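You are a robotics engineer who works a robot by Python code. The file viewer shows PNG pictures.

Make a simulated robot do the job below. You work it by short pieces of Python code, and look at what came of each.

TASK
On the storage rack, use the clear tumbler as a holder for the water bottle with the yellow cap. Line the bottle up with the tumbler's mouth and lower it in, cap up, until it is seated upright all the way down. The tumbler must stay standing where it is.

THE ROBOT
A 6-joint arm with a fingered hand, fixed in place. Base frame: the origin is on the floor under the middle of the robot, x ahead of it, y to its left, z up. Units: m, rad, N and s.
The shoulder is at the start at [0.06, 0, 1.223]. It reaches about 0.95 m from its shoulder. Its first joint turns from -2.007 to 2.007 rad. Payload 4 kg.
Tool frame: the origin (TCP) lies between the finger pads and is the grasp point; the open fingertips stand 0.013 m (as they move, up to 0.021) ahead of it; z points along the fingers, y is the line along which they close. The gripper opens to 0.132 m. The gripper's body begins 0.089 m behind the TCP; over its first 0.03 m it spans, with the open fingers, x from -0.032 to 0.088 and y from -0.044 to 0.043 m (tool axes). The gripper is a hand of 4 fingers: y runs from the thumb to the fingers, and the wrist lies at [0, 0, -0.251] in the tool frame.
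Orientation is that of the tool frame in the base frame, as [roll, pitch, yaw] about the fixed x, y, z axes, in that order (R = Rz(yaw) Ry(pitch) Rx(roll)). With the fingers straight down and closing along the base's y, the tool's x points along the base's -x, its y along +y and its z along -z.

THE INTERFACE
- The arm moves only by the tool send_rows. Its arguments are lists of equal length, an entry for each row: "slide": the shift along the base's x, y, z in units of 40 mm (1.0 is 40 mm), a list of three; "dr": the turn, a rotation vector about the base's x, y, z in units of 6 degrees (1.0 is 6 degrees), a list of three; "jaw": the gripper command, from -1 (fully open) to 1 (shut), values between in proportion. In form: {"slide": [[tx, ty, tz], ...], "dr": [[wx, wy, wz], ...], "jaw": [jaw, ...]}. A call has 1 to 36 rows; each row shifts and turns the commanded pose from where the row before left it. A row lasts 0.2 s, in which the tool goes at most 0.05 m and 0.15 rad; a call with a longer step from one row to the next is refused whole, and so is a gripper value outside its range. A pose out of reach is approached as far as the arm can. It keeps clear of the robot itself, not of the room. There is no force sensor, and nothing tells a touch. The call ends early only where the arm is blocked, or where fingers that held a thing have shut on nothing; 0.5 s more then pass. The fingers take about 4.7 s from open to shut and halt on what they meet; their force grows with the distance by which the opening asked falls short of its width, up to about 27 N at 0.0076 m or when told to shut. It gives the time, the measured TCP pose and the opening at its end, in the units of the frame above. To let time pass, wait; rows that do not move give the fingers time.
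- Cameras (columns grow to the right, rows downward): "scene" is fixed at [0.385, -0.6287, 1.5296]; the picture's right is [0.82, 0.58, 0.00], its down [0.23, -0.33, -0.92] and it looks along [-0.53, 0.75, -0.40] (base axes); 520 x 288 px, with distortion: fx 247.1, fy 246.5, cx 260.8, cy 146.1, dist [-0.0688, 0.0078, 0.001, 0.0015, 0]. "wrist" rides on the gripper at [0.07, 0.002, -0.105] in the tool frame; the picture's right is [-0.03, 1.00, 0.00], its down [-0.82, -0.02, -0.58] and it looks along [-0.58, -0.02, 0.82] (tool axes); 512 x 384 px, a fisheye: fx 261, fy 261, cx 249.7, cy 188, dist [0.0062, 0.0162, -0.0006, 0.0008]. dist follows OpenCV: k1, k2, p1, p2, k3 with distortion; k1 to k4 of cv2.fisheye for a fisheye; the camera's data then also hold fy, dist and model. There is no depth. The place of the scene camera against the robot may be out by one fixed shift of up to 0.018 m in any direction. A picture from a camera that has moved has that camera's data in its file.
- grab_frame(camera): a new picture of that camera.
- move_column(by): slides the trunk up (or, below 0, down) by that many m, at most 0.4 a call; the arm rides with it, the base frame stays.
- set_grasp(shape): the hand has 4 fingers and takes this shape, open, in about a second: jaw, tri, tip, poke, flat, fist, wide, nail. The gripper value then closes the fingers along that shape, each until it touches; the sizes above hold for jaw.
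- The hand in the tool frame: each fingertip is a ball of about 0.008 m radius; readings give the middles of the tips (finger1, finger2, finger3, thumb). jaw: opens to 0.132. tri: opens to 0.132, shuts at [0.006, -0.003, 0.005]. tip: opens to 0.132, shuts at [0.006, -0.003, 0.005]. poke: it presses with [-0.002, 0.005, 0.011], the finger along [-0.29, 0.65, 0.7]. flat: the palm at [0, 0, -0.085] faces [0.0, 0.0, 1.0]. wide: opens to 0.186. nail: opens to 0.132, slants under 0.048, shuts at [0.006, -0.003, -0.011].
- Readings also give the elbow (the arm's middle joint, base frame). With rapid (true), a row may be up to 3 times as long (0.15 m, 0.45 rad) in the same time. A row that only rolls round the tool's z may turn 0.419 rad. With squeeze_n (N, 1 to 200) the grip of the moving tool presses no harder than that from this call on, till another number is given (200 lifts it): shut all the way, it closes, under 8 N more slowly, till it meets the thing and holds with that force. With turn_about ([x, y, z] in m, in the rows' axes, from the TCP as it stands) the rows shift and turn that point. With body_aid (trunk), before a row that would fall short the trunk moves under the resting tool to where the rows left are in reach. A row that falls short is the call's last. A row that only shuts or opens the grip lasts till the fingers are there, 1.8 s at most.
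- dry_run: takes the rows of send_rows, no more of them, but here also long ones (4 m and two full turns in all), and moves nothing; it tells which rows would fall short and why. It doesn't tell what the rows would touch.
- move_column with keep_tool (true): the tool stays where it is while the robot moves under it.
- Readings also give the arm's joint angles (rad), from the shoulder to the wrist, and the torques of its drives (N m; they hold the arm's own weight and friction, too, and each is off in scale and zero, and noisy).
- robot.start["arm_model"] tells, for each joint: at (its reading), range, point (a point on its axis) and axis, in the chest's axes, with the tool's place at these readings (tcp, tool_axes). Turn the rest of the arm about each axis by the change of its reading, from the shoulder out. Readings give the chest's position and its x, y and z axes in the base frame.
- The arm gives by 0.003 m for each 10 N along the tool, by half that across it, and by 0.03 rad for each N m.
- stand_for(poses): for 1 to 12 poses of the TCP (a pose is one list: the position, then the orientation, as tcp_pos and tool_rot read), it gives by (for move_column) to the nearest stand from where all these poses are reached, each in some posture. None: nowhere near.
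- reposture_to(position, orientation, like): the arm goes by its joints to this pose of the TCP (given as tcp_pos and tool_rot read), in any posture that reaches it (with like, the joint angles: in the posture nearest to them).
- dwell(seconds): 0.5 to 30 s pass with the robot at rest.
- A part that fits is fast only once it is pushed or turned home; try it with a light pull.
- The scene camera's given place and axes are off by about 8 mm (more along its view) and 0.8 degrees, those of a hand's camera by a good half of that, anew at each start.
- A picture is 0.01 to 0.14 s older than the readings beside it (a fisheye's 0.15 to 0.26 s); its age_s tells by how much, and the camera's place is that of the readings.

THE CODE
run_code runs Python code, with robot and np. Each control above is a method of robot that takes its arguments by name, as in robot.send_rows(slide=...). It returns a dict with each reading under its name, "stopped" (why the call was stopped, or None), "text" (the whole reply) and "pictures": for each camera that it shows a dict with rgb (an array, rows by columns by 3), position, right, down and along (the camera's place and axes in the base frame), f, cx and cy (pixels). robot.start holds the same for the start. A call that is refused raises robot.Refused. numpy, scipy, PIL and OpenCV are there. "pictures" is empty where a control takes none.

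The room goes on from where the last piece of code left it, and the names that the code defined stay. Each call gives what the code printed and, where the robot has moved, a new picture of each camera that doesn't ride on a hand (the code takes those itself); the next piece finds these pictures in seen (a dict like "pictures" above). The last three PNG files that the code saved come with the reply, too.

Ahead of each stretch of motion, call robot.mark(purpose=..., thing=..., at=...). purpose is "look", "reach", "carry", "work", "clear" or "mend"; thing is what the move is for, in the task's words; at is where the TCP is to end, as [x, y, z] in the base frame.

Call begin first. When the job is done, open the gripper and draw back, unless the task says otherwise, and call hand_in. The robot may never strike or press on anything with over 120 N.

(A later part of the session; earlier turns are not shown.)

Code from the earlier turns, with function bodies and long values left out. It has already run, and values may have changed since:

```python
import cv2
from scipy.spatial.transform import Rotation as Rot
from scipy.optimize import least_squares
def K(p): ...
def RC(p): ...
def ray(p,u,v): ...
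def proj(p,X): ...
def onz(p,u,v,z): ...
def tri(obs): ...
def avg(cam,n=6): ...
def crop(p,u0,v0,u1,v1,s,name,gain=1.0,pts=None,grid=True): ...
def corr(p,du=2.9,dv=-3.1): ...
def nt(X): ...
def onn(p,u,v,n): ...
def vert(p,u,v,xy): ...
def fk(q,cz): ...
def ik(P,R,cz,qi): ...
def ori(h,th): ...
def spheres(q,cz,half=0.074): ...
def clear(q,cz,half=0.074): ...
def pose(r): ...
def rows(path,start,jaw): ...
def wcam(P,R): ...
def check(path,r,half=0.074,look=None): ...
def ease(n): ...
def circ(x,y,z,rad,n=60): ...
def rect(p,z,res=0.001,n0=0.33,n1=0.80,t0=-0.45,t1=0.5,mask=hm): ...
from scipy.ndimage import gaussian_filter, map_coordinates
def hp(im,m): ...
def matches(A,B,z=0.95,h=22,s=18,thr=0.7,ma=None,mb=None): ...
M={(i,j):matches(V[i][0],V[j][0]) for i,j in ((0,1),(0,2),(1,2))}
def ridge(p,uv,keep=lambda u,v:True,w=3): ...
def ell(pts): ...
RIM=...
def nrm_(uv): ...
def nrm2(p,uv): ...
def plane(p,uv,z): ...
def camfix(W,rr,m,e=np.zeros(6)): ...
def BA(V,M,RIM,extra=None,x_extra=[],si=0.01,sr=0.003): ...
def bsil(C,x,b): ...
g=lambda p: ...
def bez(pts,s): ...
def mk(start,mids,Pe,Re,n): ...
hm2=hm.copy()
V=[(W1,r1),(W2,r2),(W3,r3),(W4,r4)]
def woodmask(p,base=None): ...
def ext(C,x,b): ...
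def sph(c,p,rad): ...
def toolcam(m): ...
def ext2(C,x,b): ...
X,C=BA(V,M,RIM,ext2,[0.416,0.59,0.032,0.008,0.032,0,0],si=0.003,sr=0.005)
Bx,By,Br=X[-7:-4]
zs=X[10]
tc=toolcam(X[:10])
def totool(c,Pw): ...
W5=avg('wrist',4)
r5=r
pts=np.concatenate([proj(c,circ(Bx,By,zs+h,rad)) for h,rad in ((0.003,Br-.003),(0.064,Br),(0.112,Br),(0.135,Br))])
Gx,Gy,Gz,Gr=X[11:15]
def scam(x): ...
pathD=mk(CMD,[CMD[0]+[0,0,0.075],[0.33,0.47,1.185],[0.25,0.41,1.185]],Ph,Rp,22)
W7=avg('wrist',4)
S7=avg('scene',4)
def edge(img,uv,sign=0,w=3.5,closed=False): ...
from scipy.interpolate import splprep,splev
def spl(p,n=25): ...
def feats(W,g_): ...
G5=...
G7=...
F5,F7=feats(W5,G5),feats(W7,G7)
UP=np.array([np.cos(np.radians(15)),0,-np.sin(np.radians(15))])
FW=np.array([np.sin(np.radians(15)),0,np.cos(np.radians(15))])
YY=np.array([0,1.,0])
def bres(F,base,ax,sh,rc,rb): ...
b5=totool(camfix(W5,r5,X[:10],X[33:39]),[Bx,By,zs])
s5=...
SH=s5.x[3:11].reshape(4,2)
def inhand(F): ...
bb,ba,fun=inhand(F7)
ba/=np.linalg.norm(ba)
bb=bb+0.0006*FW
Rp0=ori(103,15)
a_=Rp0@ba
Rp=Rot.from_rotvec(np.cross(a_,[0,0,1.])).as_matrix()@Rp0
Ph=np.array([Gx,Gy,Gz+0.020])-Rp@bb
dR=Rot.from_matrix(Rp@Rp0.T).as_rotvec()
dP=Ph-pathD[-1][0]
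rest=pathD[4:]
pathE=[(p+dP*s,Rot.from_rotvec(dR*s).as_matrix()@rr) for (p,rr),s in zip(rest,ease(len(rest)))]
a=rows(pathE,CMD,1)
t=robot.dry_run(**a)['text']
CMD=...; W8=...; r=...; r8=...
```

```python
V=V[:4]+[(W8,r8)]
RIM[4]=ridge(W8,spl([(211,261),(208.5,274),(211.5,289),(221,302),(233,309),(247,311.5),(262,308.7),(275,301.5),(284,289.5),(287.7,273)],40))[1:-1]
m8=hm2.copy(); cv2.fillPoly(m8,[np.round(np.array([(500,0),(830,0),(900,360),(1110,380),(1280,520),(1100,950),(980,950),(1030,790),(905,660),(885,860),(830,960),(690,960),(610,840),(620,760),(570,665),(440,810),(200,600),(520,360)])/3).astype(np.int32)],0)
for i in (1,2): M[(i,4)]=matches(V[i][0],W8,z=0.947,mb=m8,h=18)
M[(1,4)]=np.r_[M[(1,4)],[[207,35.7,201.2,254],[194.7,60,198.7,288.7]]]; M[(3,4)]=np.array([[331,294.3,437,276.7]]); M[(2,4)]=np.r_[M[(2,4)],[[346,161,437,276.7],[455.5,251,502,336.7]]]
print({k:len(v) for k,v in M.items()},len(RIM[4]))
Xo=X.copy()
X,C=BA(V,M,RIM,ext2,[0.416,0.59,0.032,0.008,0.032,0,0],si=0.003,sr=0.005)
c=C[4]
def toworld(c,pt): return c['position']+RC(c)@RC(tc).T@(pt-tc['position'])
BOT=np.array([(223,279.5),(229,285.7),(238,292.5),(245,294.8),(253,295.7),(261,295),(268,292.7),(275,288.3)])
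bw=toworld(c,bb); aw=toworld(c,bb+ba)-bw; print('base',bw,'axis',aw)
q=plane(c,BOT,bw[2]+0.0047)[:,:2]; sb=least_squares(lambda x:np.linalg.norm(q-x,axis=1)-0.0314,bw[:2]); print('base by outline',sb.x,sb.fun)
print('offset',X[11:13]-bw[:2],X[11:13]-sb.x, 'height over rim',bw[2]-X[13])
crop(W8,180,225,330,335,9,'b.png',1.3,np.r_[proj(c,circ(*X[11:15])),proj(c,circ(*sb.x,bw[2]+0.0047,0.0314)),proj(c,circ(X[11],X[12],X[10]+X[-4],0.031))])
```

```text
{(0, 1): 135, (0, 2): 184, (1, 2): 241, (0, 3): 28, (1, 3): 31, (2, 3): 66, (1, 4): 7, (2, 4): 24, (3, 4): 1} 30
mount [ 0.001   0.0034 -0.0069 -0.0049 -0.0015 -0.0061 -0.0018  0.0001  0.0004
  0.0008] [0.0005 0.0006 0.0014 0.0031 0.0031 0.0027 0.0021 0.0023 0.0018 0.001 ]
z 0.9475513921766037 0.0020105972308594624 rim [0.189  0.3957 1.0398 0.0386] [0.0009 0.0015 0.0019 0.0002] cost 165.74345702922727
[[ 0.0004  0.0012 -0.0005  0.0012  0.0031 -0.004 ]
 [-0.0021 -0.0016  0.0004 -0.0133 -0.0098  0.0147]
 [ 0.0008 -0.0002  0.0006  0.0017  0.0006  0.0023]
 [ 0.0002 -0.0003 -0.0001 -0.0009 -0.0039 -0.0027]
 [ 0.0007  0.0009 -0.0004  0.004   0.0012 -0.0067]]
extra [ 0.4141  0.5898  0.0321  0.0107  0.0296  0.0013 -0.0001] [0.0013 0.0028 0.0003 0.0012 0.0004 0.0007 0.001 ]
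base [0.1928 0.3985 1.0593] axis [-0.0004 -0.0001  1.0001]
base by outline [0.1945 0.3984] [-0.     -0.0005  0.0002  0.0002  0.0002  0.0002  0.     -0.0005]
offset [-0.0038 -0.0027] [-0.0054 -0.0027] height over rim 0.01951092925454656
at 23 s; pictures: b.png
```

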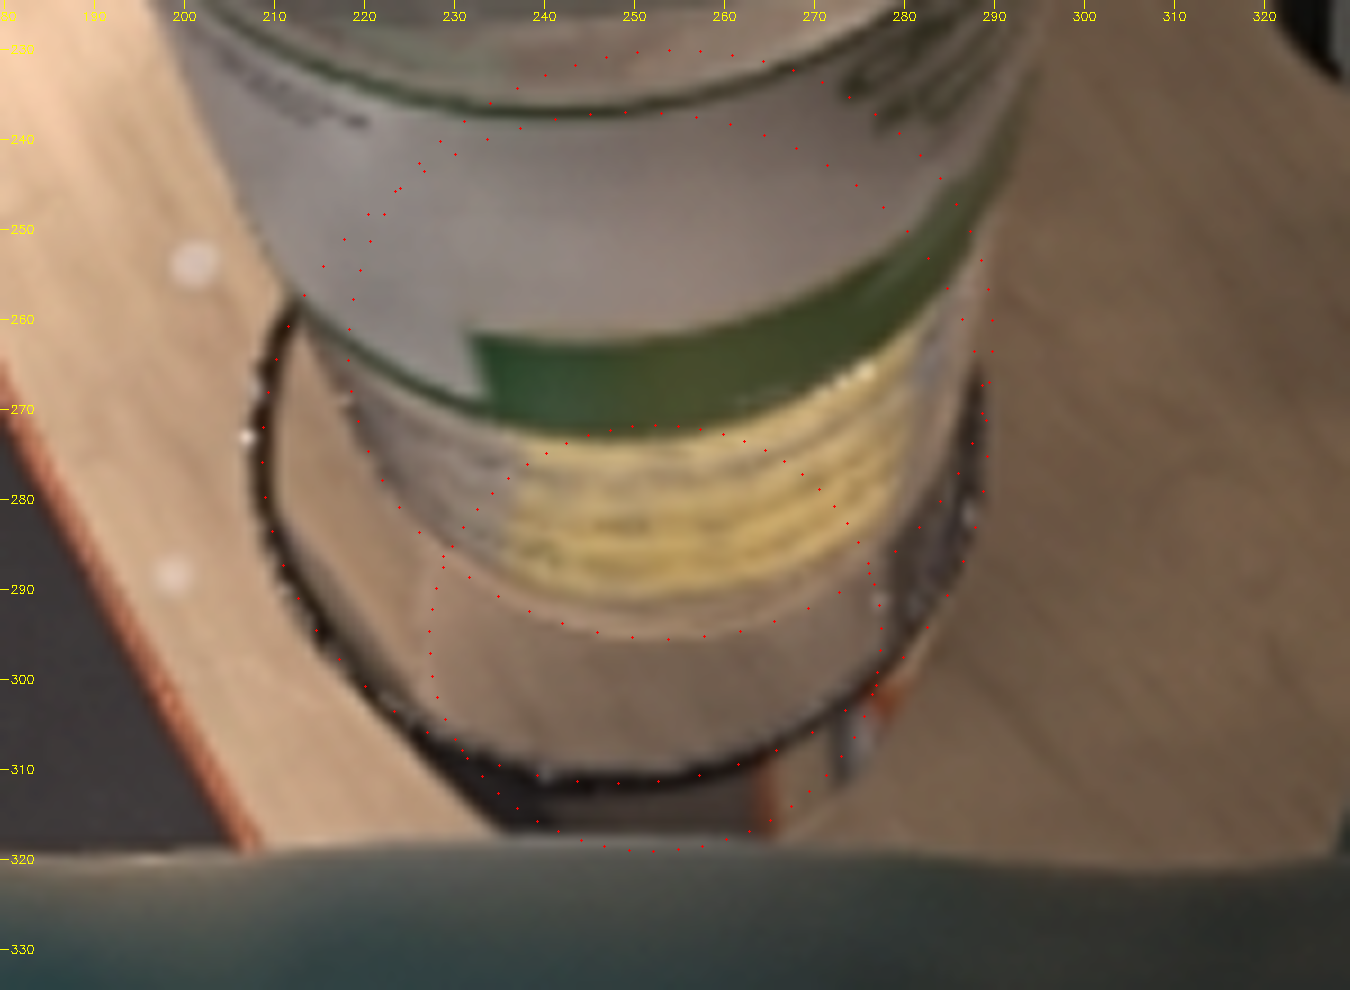

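```python
Gx,Gy,Gz,Gr=X[11:15]; zs=X[10]; E8=X[39:45]
Pc=CMD[0]+[-0.0049,-0.0029,0]; zh=CMD[0][2]
robot.mark(purpose='carry',thing='water bottle with the yellow cap',at=[float(Pc[0]),float(Pc[1]),1.076])
pathF=[(CMD[0]+(Pc-CMD[0])*s+[0,0,-d],Rp) for s,d in ((0.55,0.003),(1,0.008),(1,0.015),(1,0.023),(1,0.030))]
r=robot.send_rows(**rows(pathF,CMD,1)); print(r['text']); CMD=pathF[-1]
def measure(r,name='b.png'):
    W=avg('wrist',6); c=camfix(W,r,X[:10],E8); bw=toworld(c,bb)
    a=np.radians(np.linspace(283-80,283+80,50)); g0=np.c_[Gx+Gr*np.cos(a),Gy+Gr*np.sin(a),np.full(50,Gz)]
    rm=ridge(W,proj(c,g0),w=4)[1:-1]; q=plane(c,rm,Gz)[:,:2]; s=least_squares(lambda x:(np.linalg.norm(q-x,axis=1)-Gr)/0.0005,[Gx,Gy],loss='soft_l1')
    b=bw+[0.0014,0,0]; print('rim',s.x,len(rm),np.std(s.fun),'base',b,'offset',s.x-b[:2],'above shelf',b[2]-zs)
    crop(W,170,195,340,325,8,name,1.3,np.r_[proj(c,circ(*s.x,Gz,Gr)),proj(c,circ(b[0],b[1],b[2]+0.0047,0.0314))]); return W
W9=measure(r); r9=r
crop(avg('scene',5),320,90,410,195,10,'c.png',1.3)
```

```text
clock: 23.9
tcp_pos: [0.1877, 0.394, 1.1484]
tool_rot: [-3.033, -1.295, 1.693]
gripper_width: 0.0562
shape: jaw
fingertips: [[0.0179, 0.0297, 0.0039], [-0.0182, 0.0321, 0.0036], [-0.018, -0.0376, 0.0045], [0.0192, -0.0378, 0.0058]]
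joint angles: [-0.714, -0.22, 0.0, 2.173, 1.473, 1.031, -0.258]
joint torques: [0.41, -5.62, 0.26, -7.39, 1.84, 0.69, 0.01]
elbow: [0.021, -0.0302, 1.297]
joints allow a turn about the tool's z of: [3.142, -2.618]
trunk travel left (down, up): [-0.61, 0.38]
chest position: [-0.0004, 0.0005, 0.9048]
chest axes: [[1.0, 0.0, -0.0001], [0.0, 1.0, -0.0002], [0.0001, 0.0002, 1.0]]
rim [0.1893 0.3961] 39 1.4621560277692804 base [0.188  0.3956 1.0301] offset [0.0013 0.0005] above shelf 0.08251619062192139
at 24 s; pictures: scene, b.png, c.png
```

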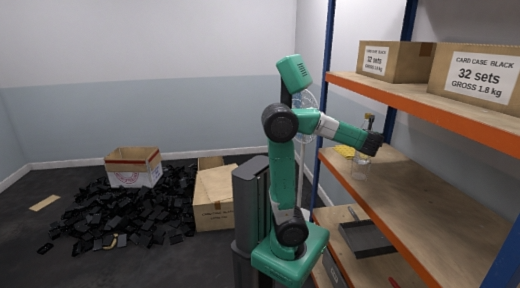

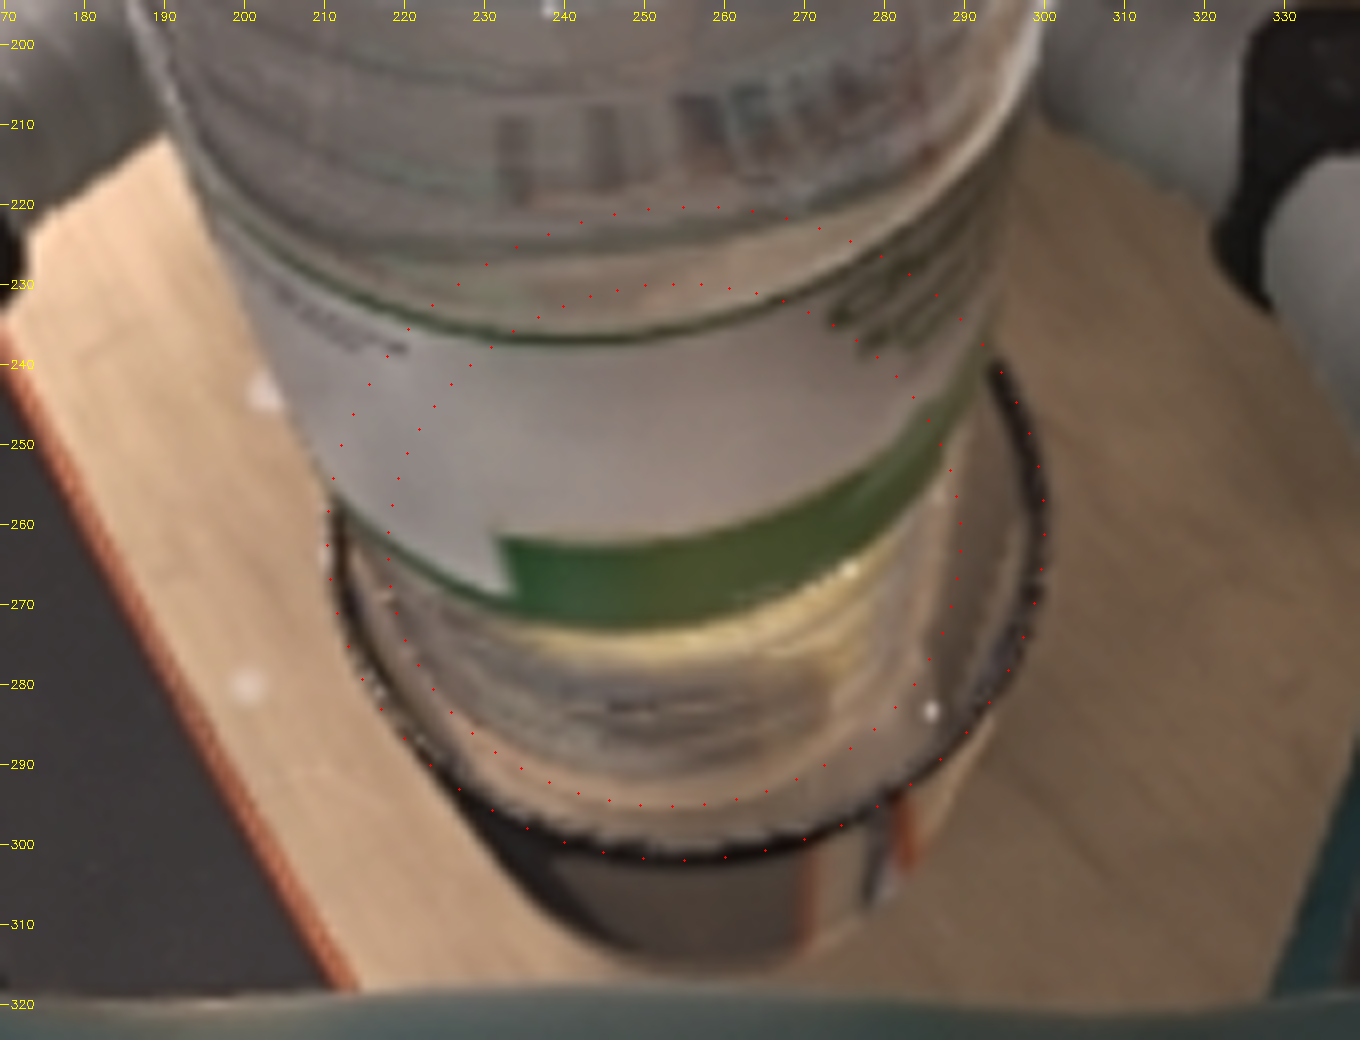

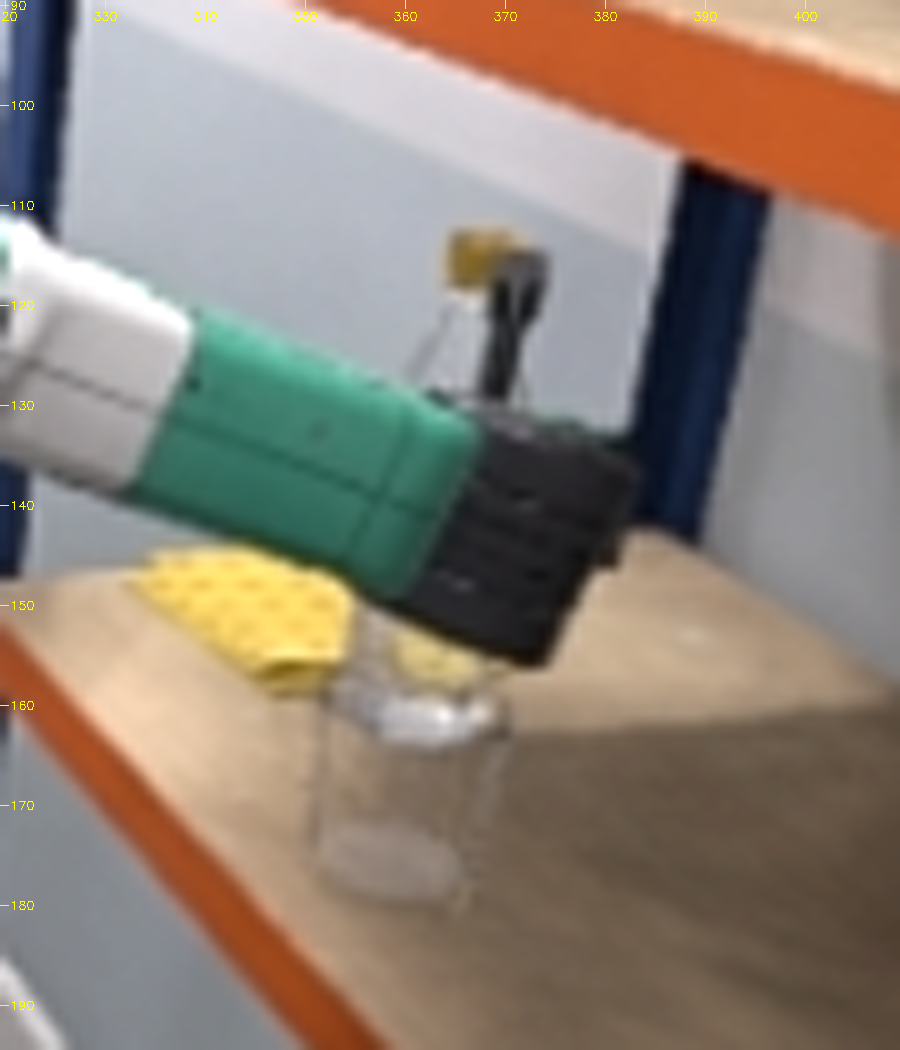

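```python
pathG=[(CMD[0]+np.array([0.0011,0.0004,0])*min(1,3*s)+[0,0,-0.069*s],Rp) for s in ease(10)]
r=robot.send_rows(**rows(pathG,CMD,1)); print(r['text']); CMD=pathG[-1]; print(CMD[0])
W10=measure(r); r10=r
crop(W10,0,0,512,384,3,'a.png',1.3,grid=False)
```

```text
clock: 26.3
tcp_pos: [0.189, 0.3953, 1.0789]
tool_rot: [-3.031, -1.297, 1.691]
gripper_width: 0.0562
shape: jaw
fingertips: [[0.0179, 0.0297, 0.0039], [-0.0182, 0.0321, 0.0036], [-0.018, -0.0376, 0.0045], [0.0192, -0.0378, 0.0058]]
joint angles: [-0.712, -0.141, 0.0, 2.354, 1.628, 1.03, -0.56]
joint torques: [-0.42, -7.63, 0.32, -6.7, 1.55, 1.12, 0.06]
elbow: [0.047, -0.0103, 1.297]
joints allow a turn about the tool's z of: [3.491, -2.443]
trunk travel left (down, up): [-0.61, 0.38]
chest position: [-0.0004, 0.0005, 0.9048]
chest axes: [[1.0, 0.0, -0.0001], [0.0, 1.0, -0.0003], [0.0001, 0.0003, 1.0]]
[0.189  0.3933 1.0797]
rim [0.1886 0.3963] 37 1.2663156112429634 base [0.1881 0.397  0.9606] offset [ 0.0004 -0.0007] above shelf 0.013066346165517717
at 26 s; pictures: scene, b.png, a.png
```

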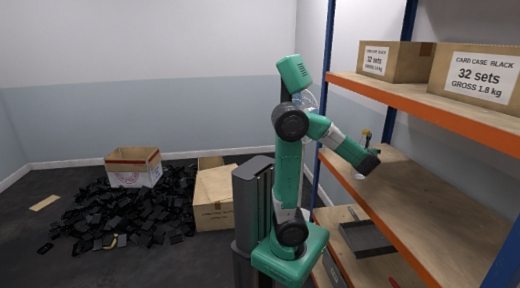

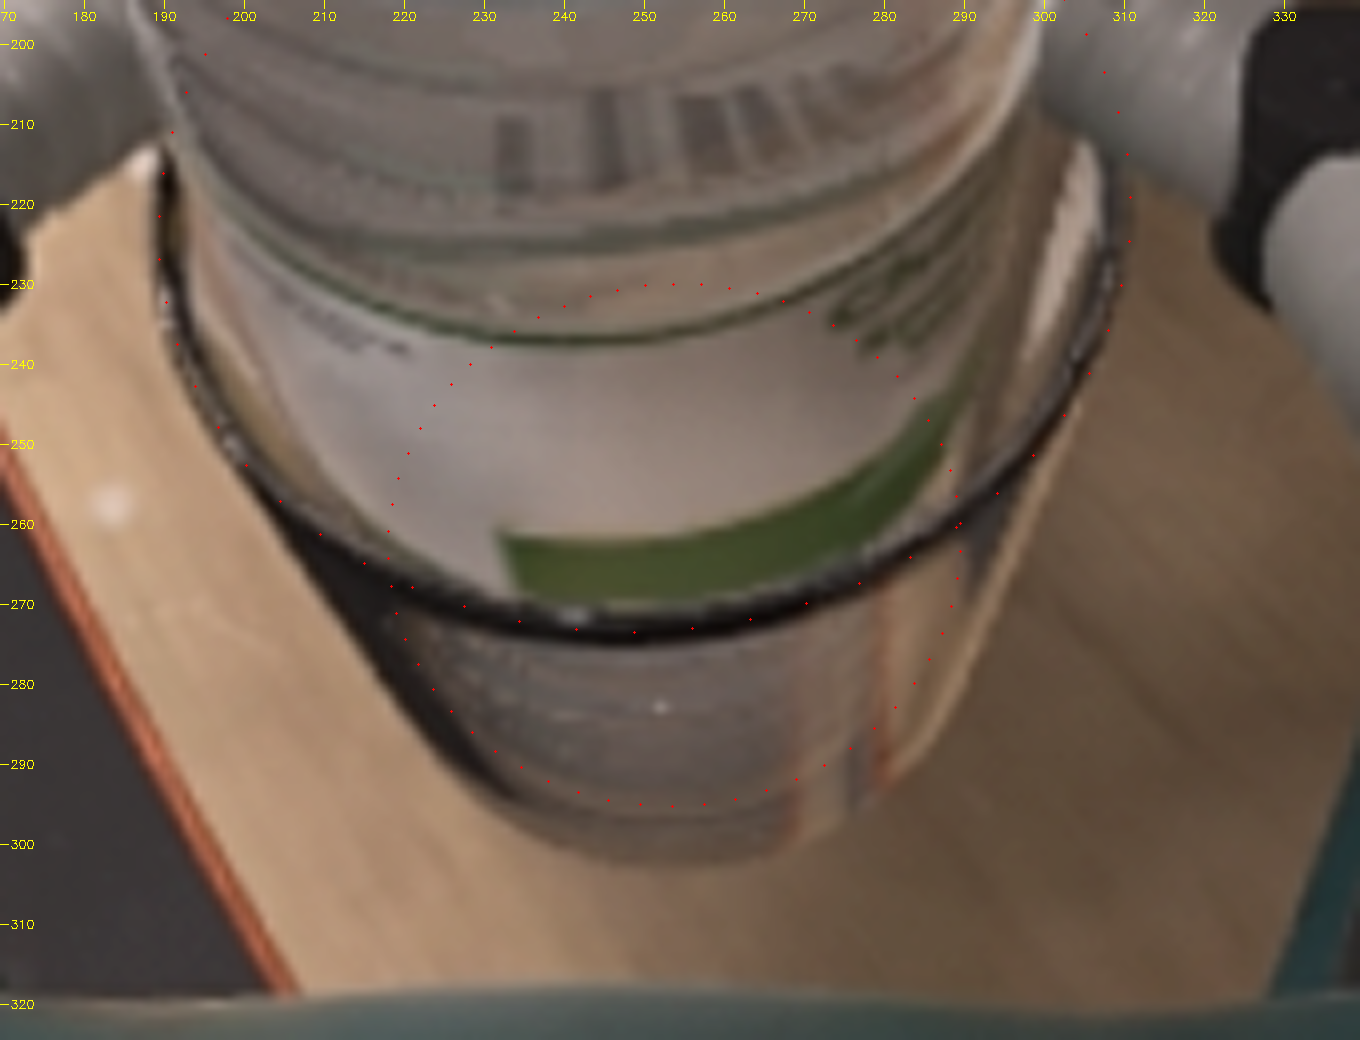

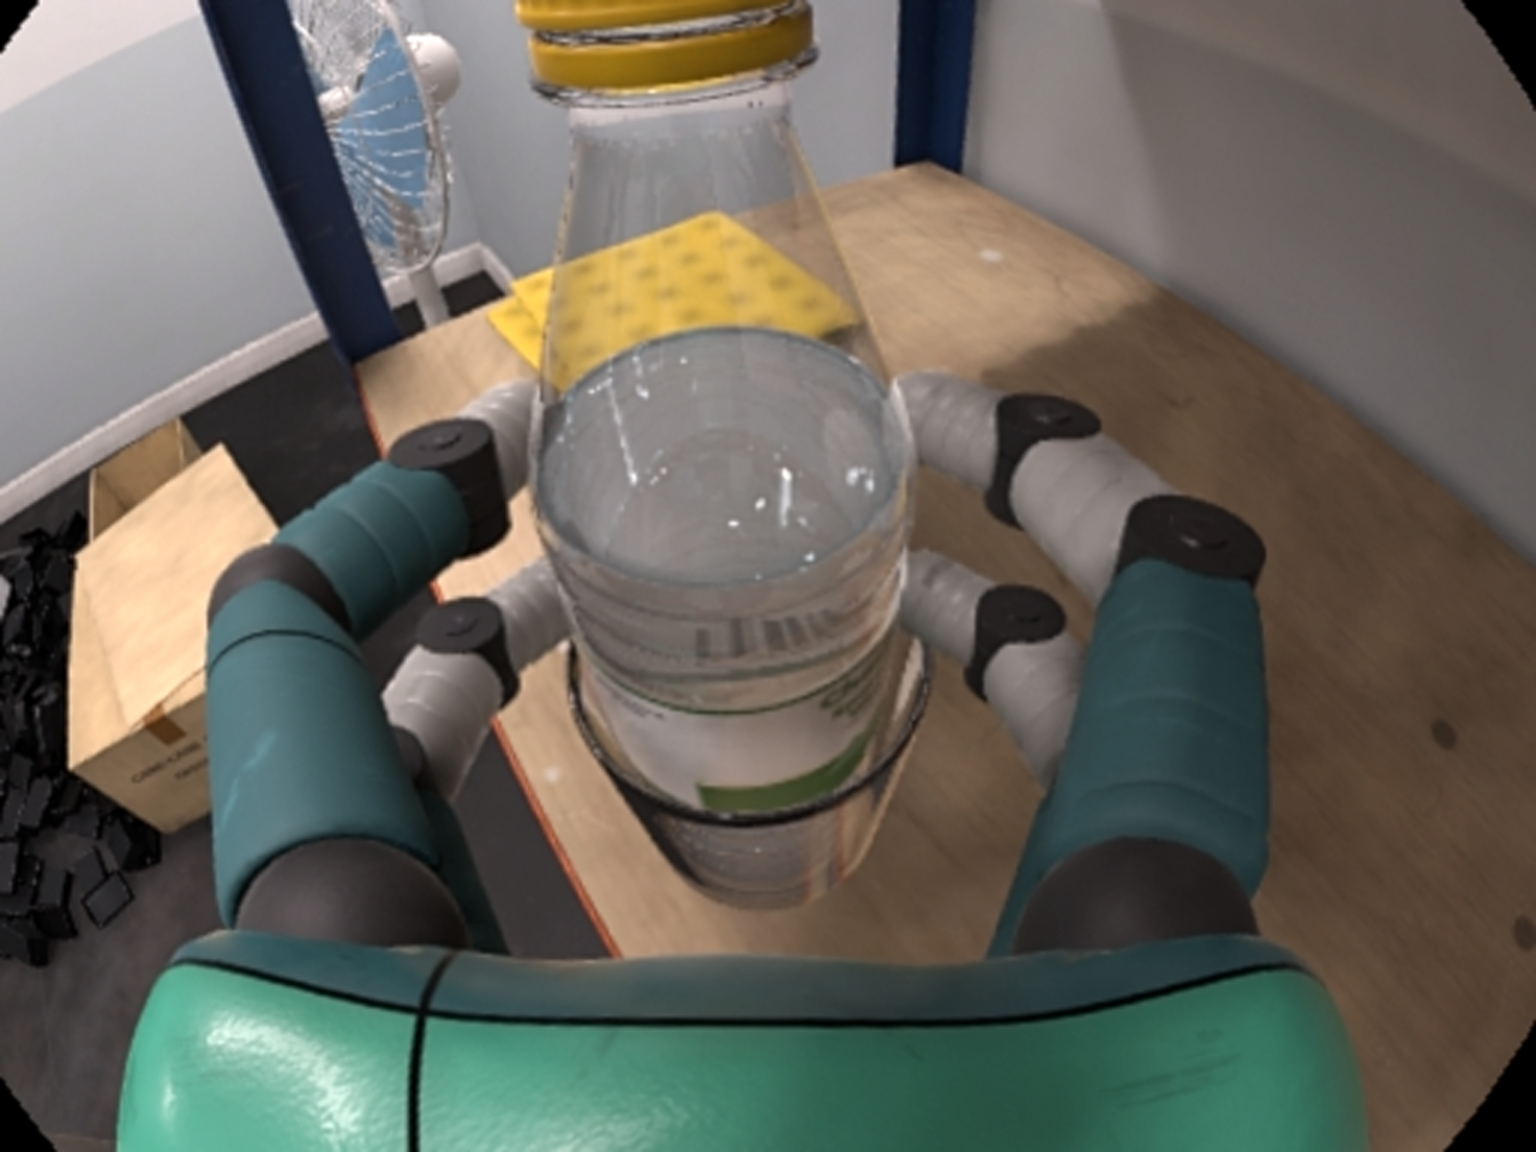

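```python
pathH=[(CMD[0]+[0,-0.0001*k,-0.0018*k],Rp) for k in (1,2,3)]
r=robot.send_rows(**rows(pathH,CMD,1)); print(r['text']); CMD=pathH[-1]; print(CMD[0])
W11=measure(r); r11=r
def capv(W):
    f=W['rgb'].astype(float)+1; yb=(f[...,0]-f[...,2])/f.sum(2); return edge(yb,spl(np.array(G7['cap'])+[0,2]),w=5).mean(0)
print([capv(W) for W in (W7,W8,W9,W10,W11)])
```

```text
clock: 27.4
tcp_pos: [0.1886, 0.396, 1.0776]
tool_rot: [-3.031, -1.302, 1.691]
gripper_width: 0.056
shape: jaw
fingertips: [[0.0179, 0.0297, 0.0039], [-0.0182, 0.0321, 0.0036], [-0.018, -0.0376, 0.0045], [0.0192, -0.0378, 0.0058]]
joint angles: [-0.712, -0.136, 0.0, 2.36, 1.641, 1.031, -0.576]
joint torques: [-0.15, -3.51, 0.31, -2.84, -0.72, -0.14, 0.06]
elbow: [0.049, -0.0109, 1.2963]
joints allow a turn about the tool's z of: [3.491, -2.443]
trunk travel left (down, up): [-0.61, 0.38]
chest position: [-0.0005, 0.0002, 0.9049]
chest axes: [[1.0, 0.0, 0.0001], [0.0, 1.0, 0.0001], [-0.0001, -0.0001, 1.0]]
[0.189  0.393  1.0743]
rim [0.1887 0.3964] 39 0.802187311914568 base [0.1887 0.3981 0.9586] offset [ 0.0001 -0.0016] above shelf 0.011028584689960819
[array([224.9961,  24.3025]), array([224.9481,  24.6068]), array([224.9515,  24.6714]), array([225.0467,  25.7483]), array([224.8574,  22.9066])]
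at 27 s; pictures: scene, b.png
```

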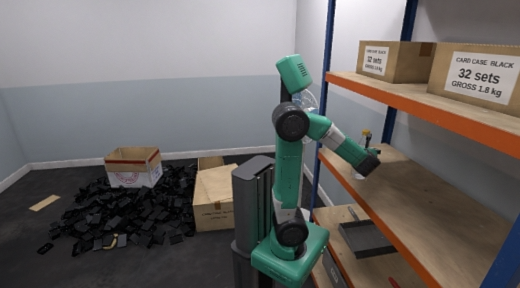

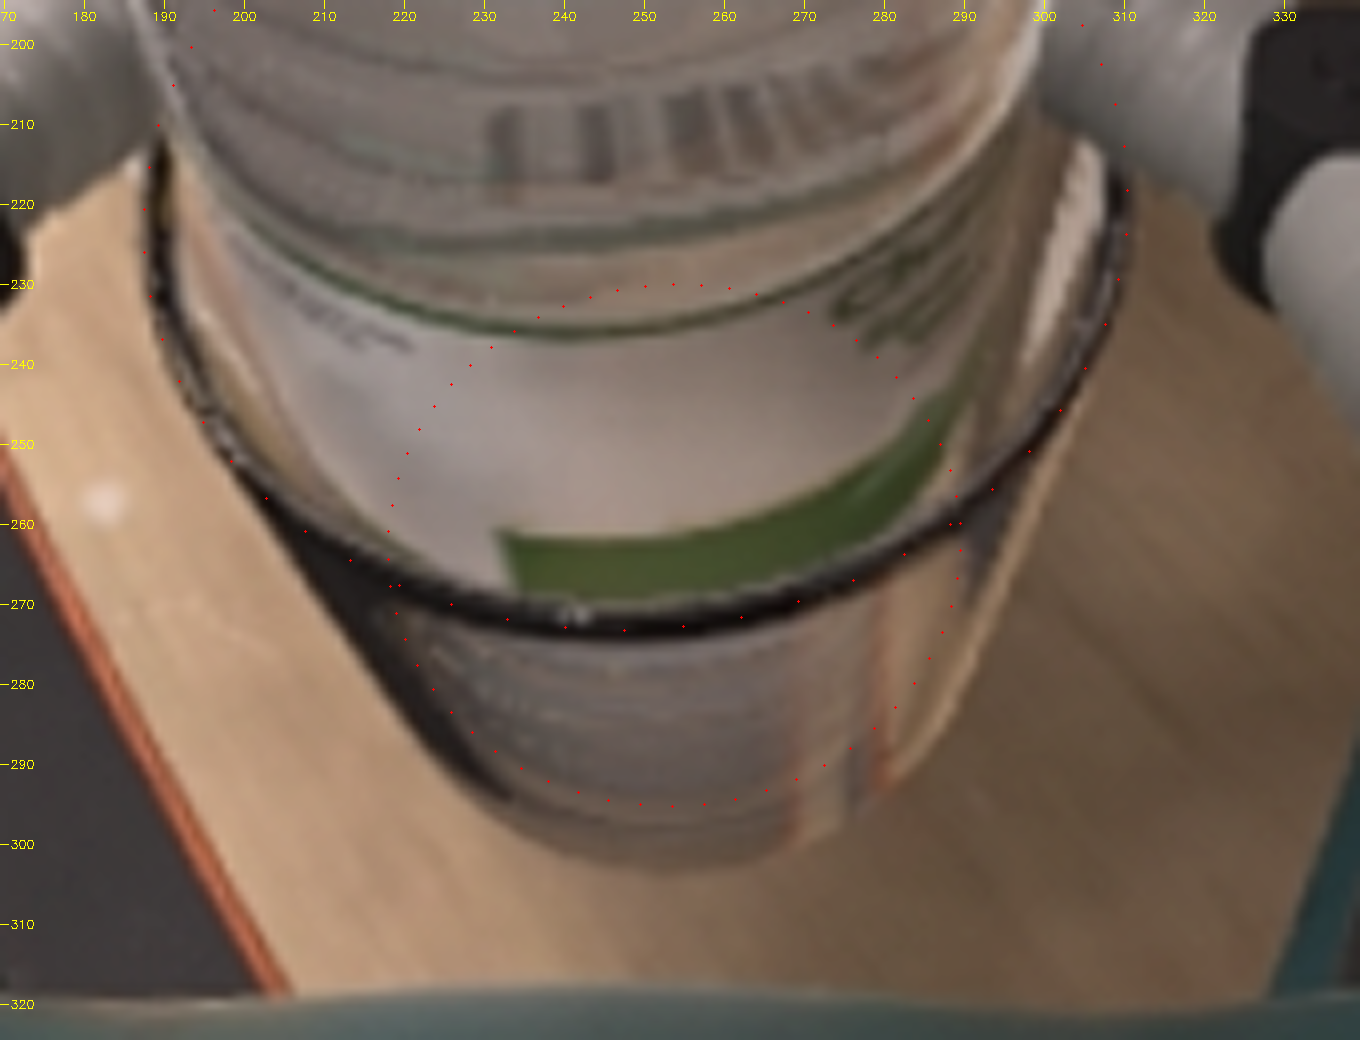

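```python
hp_=np.array([np.cos(np.radians(103)),np.sin(np.radians(103)),0])
Pe=CMD[0]-0.13*hp_+[0,0,0.045]
robot.mark(purpose='clear',thing='water bottle with the yellow cap',at=Pe.tolist())
pathI=[(CMD[0]+[0,0,0.002],Rp),(CMD[0]+[0,0,0.002],Rp)]
pathJ=mk(pathI[-1],[pathI[-1][0]-0.06*hp_+[0,0,0.012]],Pe,Rp,9)
check(pathJ,r,half=0.06)
r=robot.send_rows(**rows(pathI,CMD,-0.6)); print(r['text']); CMD=pathI[-1]
W12=measure(r); r12=r
crop(W12,0,0,512,384,3,'a.png',1.3,grid=False)
```

```text
0 [0.191 0.384 1.078] [-0.67 -0.15  2.37  1.61  1.06 -0.57] 0.000 {'beam': (0.129, 'cam'), 'shelf': (0.096, 'fing'), 'tumb': (0.011, 'fing')} 
1 [0.194 0.372 1.081] [-0.62 -0.17  2.38  1.57  1.1  -0.55] 0.000 {'beam': (0.126, 'cam'), 'shelf': (0.099, 'fing'), 'tumb': (0.016, 'fing')} 
2 [0.197 0.358 1.085] [-0.56 -0.19  2.38  1.53  1.15 -0.53] 0.000 {'beam': (0.122, 'cam'), 'shelf': (0.103, 'fing'), 'tumb': (0.024, 'fing')} 
3 [0.201 0.341 1.09 ] [-0.49 -0.21  2.38  1.48  1.21 -0.51] 0.000 {'beam': (0.117, 'cam'), 'shelf': (0.108, 'fing'), 'tumb': (0.036, 'fing')} 
4 [0.205 0.323 1.096] [-0.41 -0.23  2.37  1.43  1.28 -0.49] 0.000 {'beam': (0.112, 'cam'), 'shelf': (0.114, 'fing'), 'tumb': (0.051, 'fing')} 
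5 [0.209 0.306 1.103] [-0.33 -0.25  2.36  1.38  1.35 -0.48] 0.000 {'beam': (0.107, 'cam'), 'shelf': (0.121, 'fing'), 'tumb': (0.067, 'fing')} 
6 [0.213 0.29  1.109] [-0.25 -0.26  2.34  1.34  1.42 -0.47] 0.000 {'beam': (0.103, 'cam'), 'shelf': (0.127, 'fing'), 'tumb': (0.082, 'fing')} 
7 [0.216 0.276 1.115] [-0.19 -0.26  2.33  1.31  1.48 -0.46] 0.000 {'beam': (0.1, 'cam'), 'shelf': (0.133, 'fing'), 'tumb': (0.096, 'fing')} 
8 [0.218 0.266 1.119] [-0.14 -0.27  2.31  1.29  1.53 -0.45] 0.000 {'beam': (0.098, 'cam'), 'shelf': (0.138, 'fing'), 'tumb': (0.106, 'fing')} 
clock: 28.4
tcp_pos: [0.1893, 0.395, 1.0761]
tool_rot: [-3.033, -1.301, 1.689]
gripper_width: 0.0958
shape: jaw
fingertips: [[0.0187, 0.0611, 0.0049], [-0.0176, 0.0596, 0.0047], [-0.0179, -0.0601, 0.0052], [0.0198, -0.061, 0.0047]]
joint angles: [-0.712, -0.136, 0.0, 2.363, 1.642, 1.031, -0.579]
joint torques: [-0.13, -5.22, 0.23, -5.42, 0.84, 0.63, 0.03]
elbow: [0.049, -0.0109, 1.2963]
joints allow a turn about the tool's z of: [3.491, -2.443]
trunk travel left (down, up): [-0.61, 0.38]
chest position: [-0.0004, 0.0004, 0.9047]
chest axes: [[1.0, 0.0, -0.0001], [0.0, 1.0, -0.0001], [0.0001, 0.0001, 1.0]]
rim [0.1891 0.3956] 43 1.2450226909891677 base [0.1886 0.3968 0.9575] offset [ 0.0005 -0.0012] above shelf 0.009917572050149315
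at 29 s; pictures: scene, b.png, a.png
```

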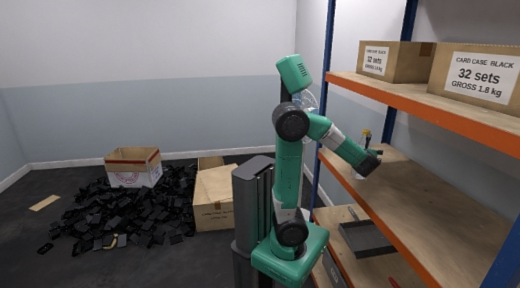

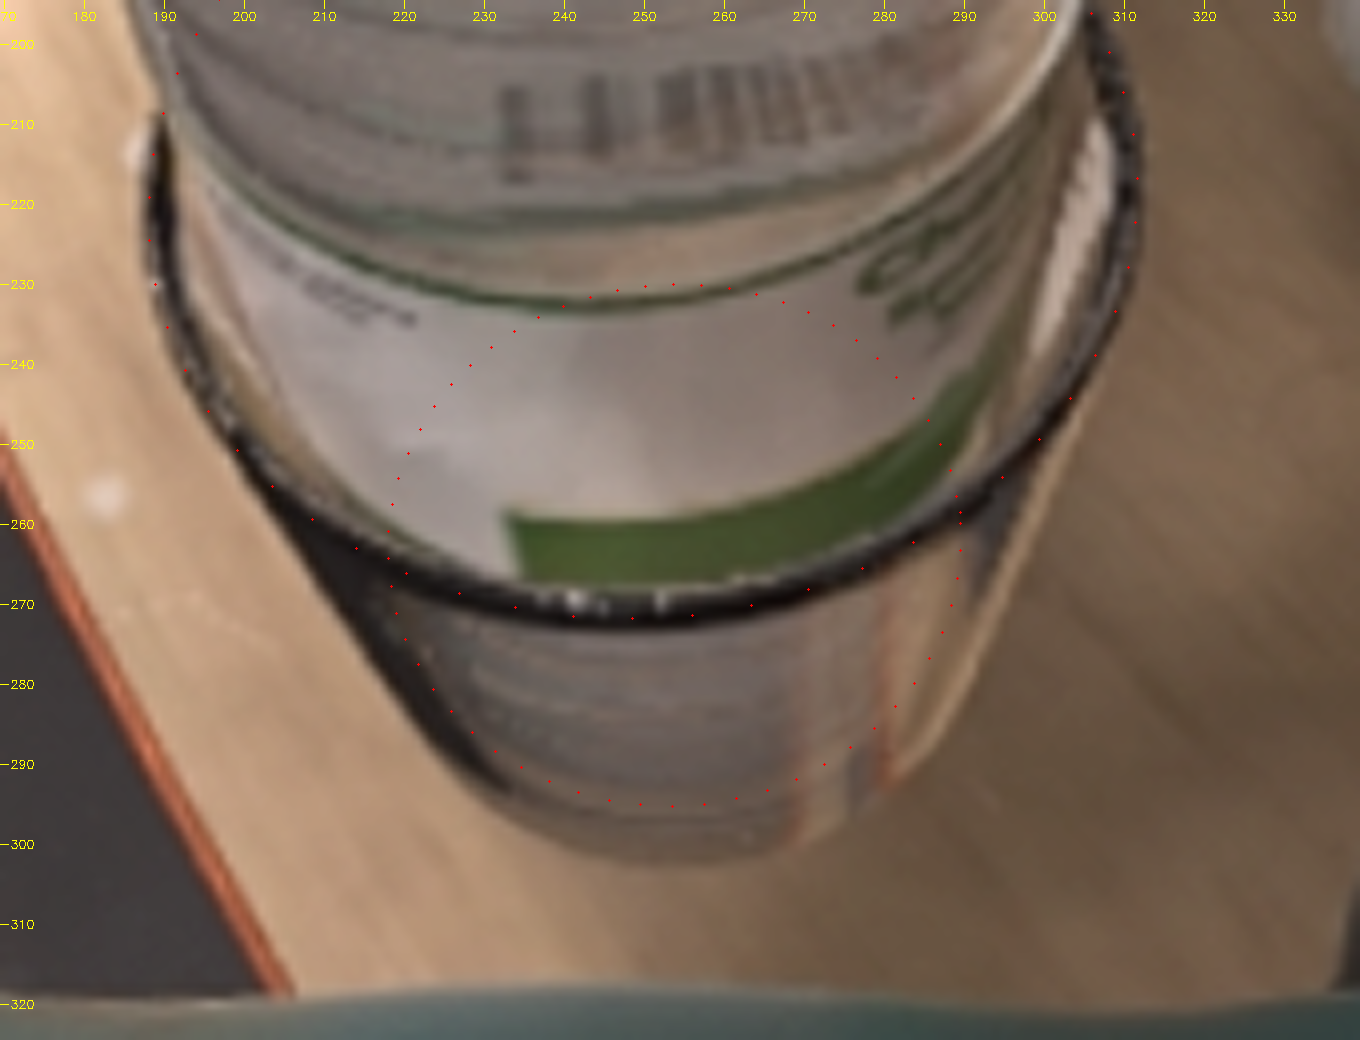

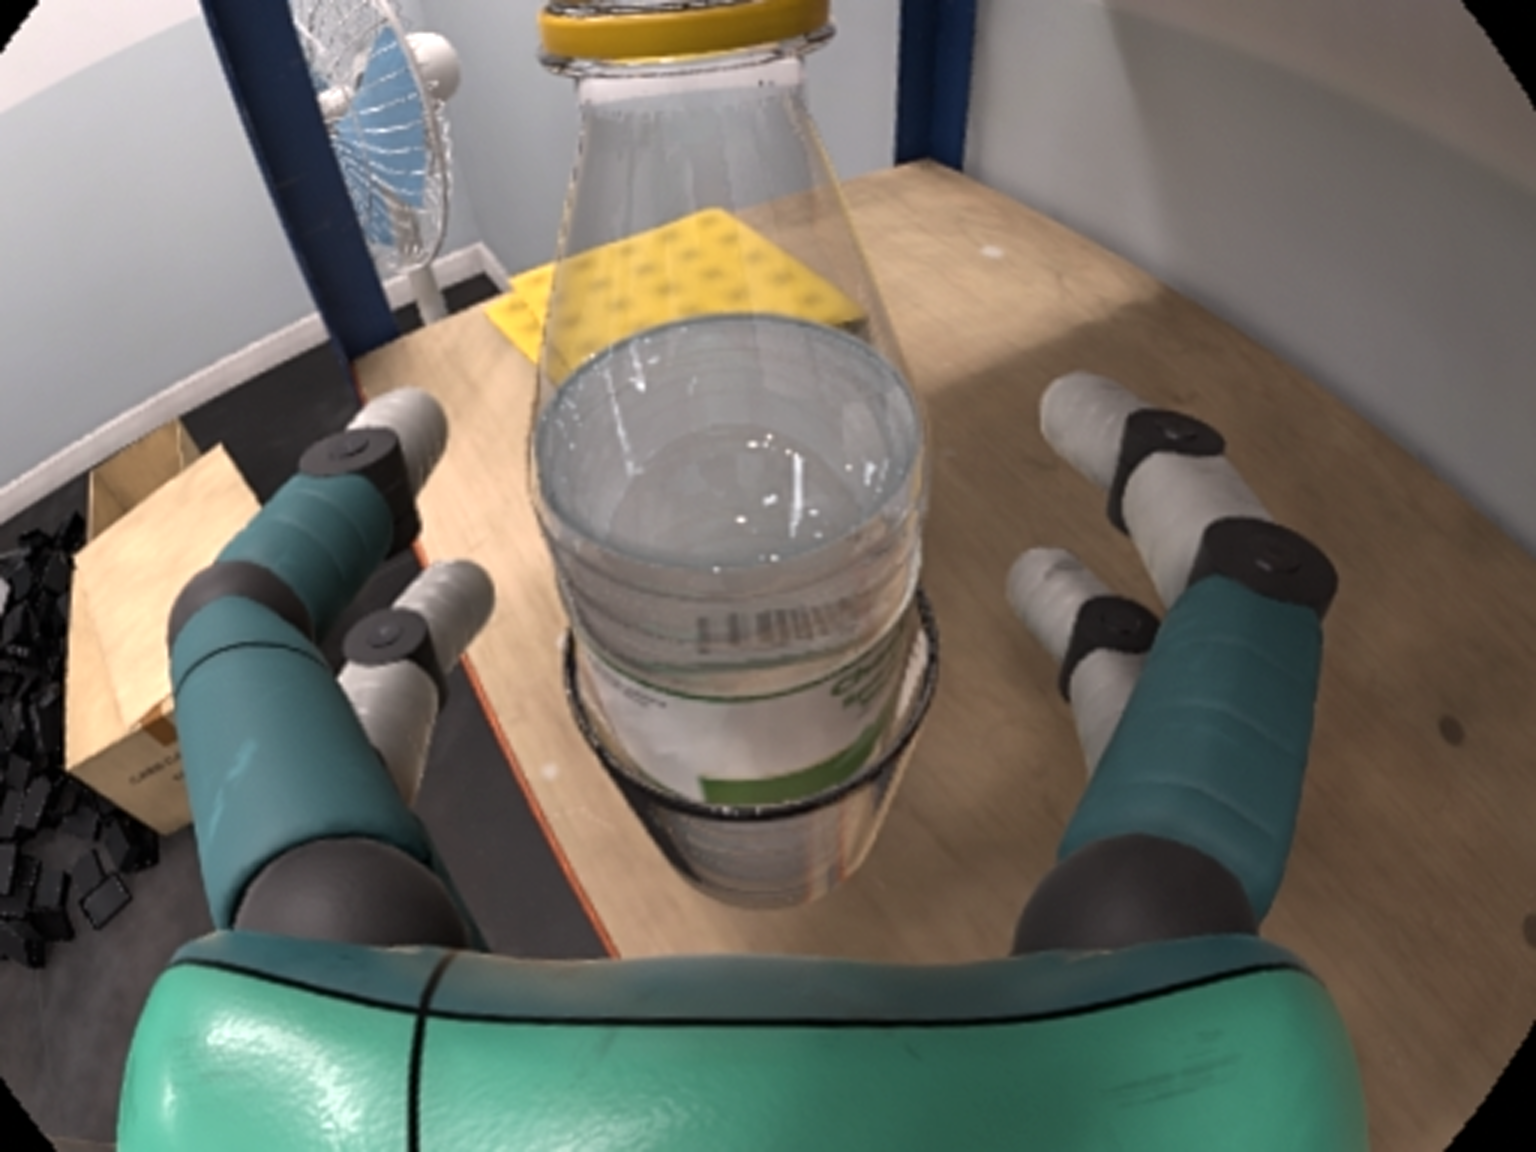

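```python
Pe=np.array([0.235,0.262,1.112])
robot.mark(purpose='clear',thing='water bottle with the yellow cap',at=Pe.tolist())
pathJ=mk(CMD,[CMD[0]-0.075*hp_+[0,0,0.014]],Pe,Rp,9)
a=rows(pathJ,CMD,np.linspace(-0.6,-1,10)[1:]); t=robot.dry_run(**a)['text']; print(t)
if t.startswith('every row'):
    r=robot.send_rows(**a); print(r['text']); CMD=pathJ[-1]
    W13=avg('wrist',6); r13=r; S13=avg('scene',6)
    c=camfix(W13,r13,X[:10])
    crop(W13,0,0,512,384,3,'a.png',1.2,grid=False)
    crop(W13,170,70,310,220,8,'b.png',1.3,np.concatenate([proj(c,circ(Gx,Gy,z,rad)) for z,rad in ((Gz,Gr),(zs+0.0107,0.0296),(zs+0.0107+0.1118,0.032))]))
    crop(S13,320,100,410,195,10,'c.png',1.3)
```

```text
every row is in reach
fingertips at the last pose, as now bent (base frame): [[0.294, 0.288, 1.125], [0.295, 0.278, 1.091], [0.175, 0.25, 1.094], [0.174, 0.26, 1.13]]
clock: 30.9
tcp_pos: [0.2336, 0.2649, 1.1098]
tool_rot: [-3.033, -1.301, 1.689]
gripper_width: 0.1309
shape: jaw
fingertips: [[0.0181, 0.0754, 0.0053], [-0.0185, 0.0748, 0.005], [-0.0185, -0.0737, 0.0043], [0.0191, -0.0744, 0.0051]]
joint angles: [-0.129, -0.216, 0.0, 2.309, 1.286, 1.525, -0.499]
joint torques: [-0.03, -3.09, 0.28, -5.36, 1.01, 0.61, 0.02]
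elbow: [0.0104, -0.0056, 1.2936]
joints allow a turn about the tool's z of: [3.491, -2.443]
trunk travel left (down, up): [-0.61, 0.38]
chest position: [-0.0005, 0.0003, 0.9048]
chest axes: [[1.0, 0.0, 0.0], [0.0, 1.0, 0.0], [0.0, 0.0, 1.0]]
at 31 s; pictures: scene, a.png, b.png, c.png
```

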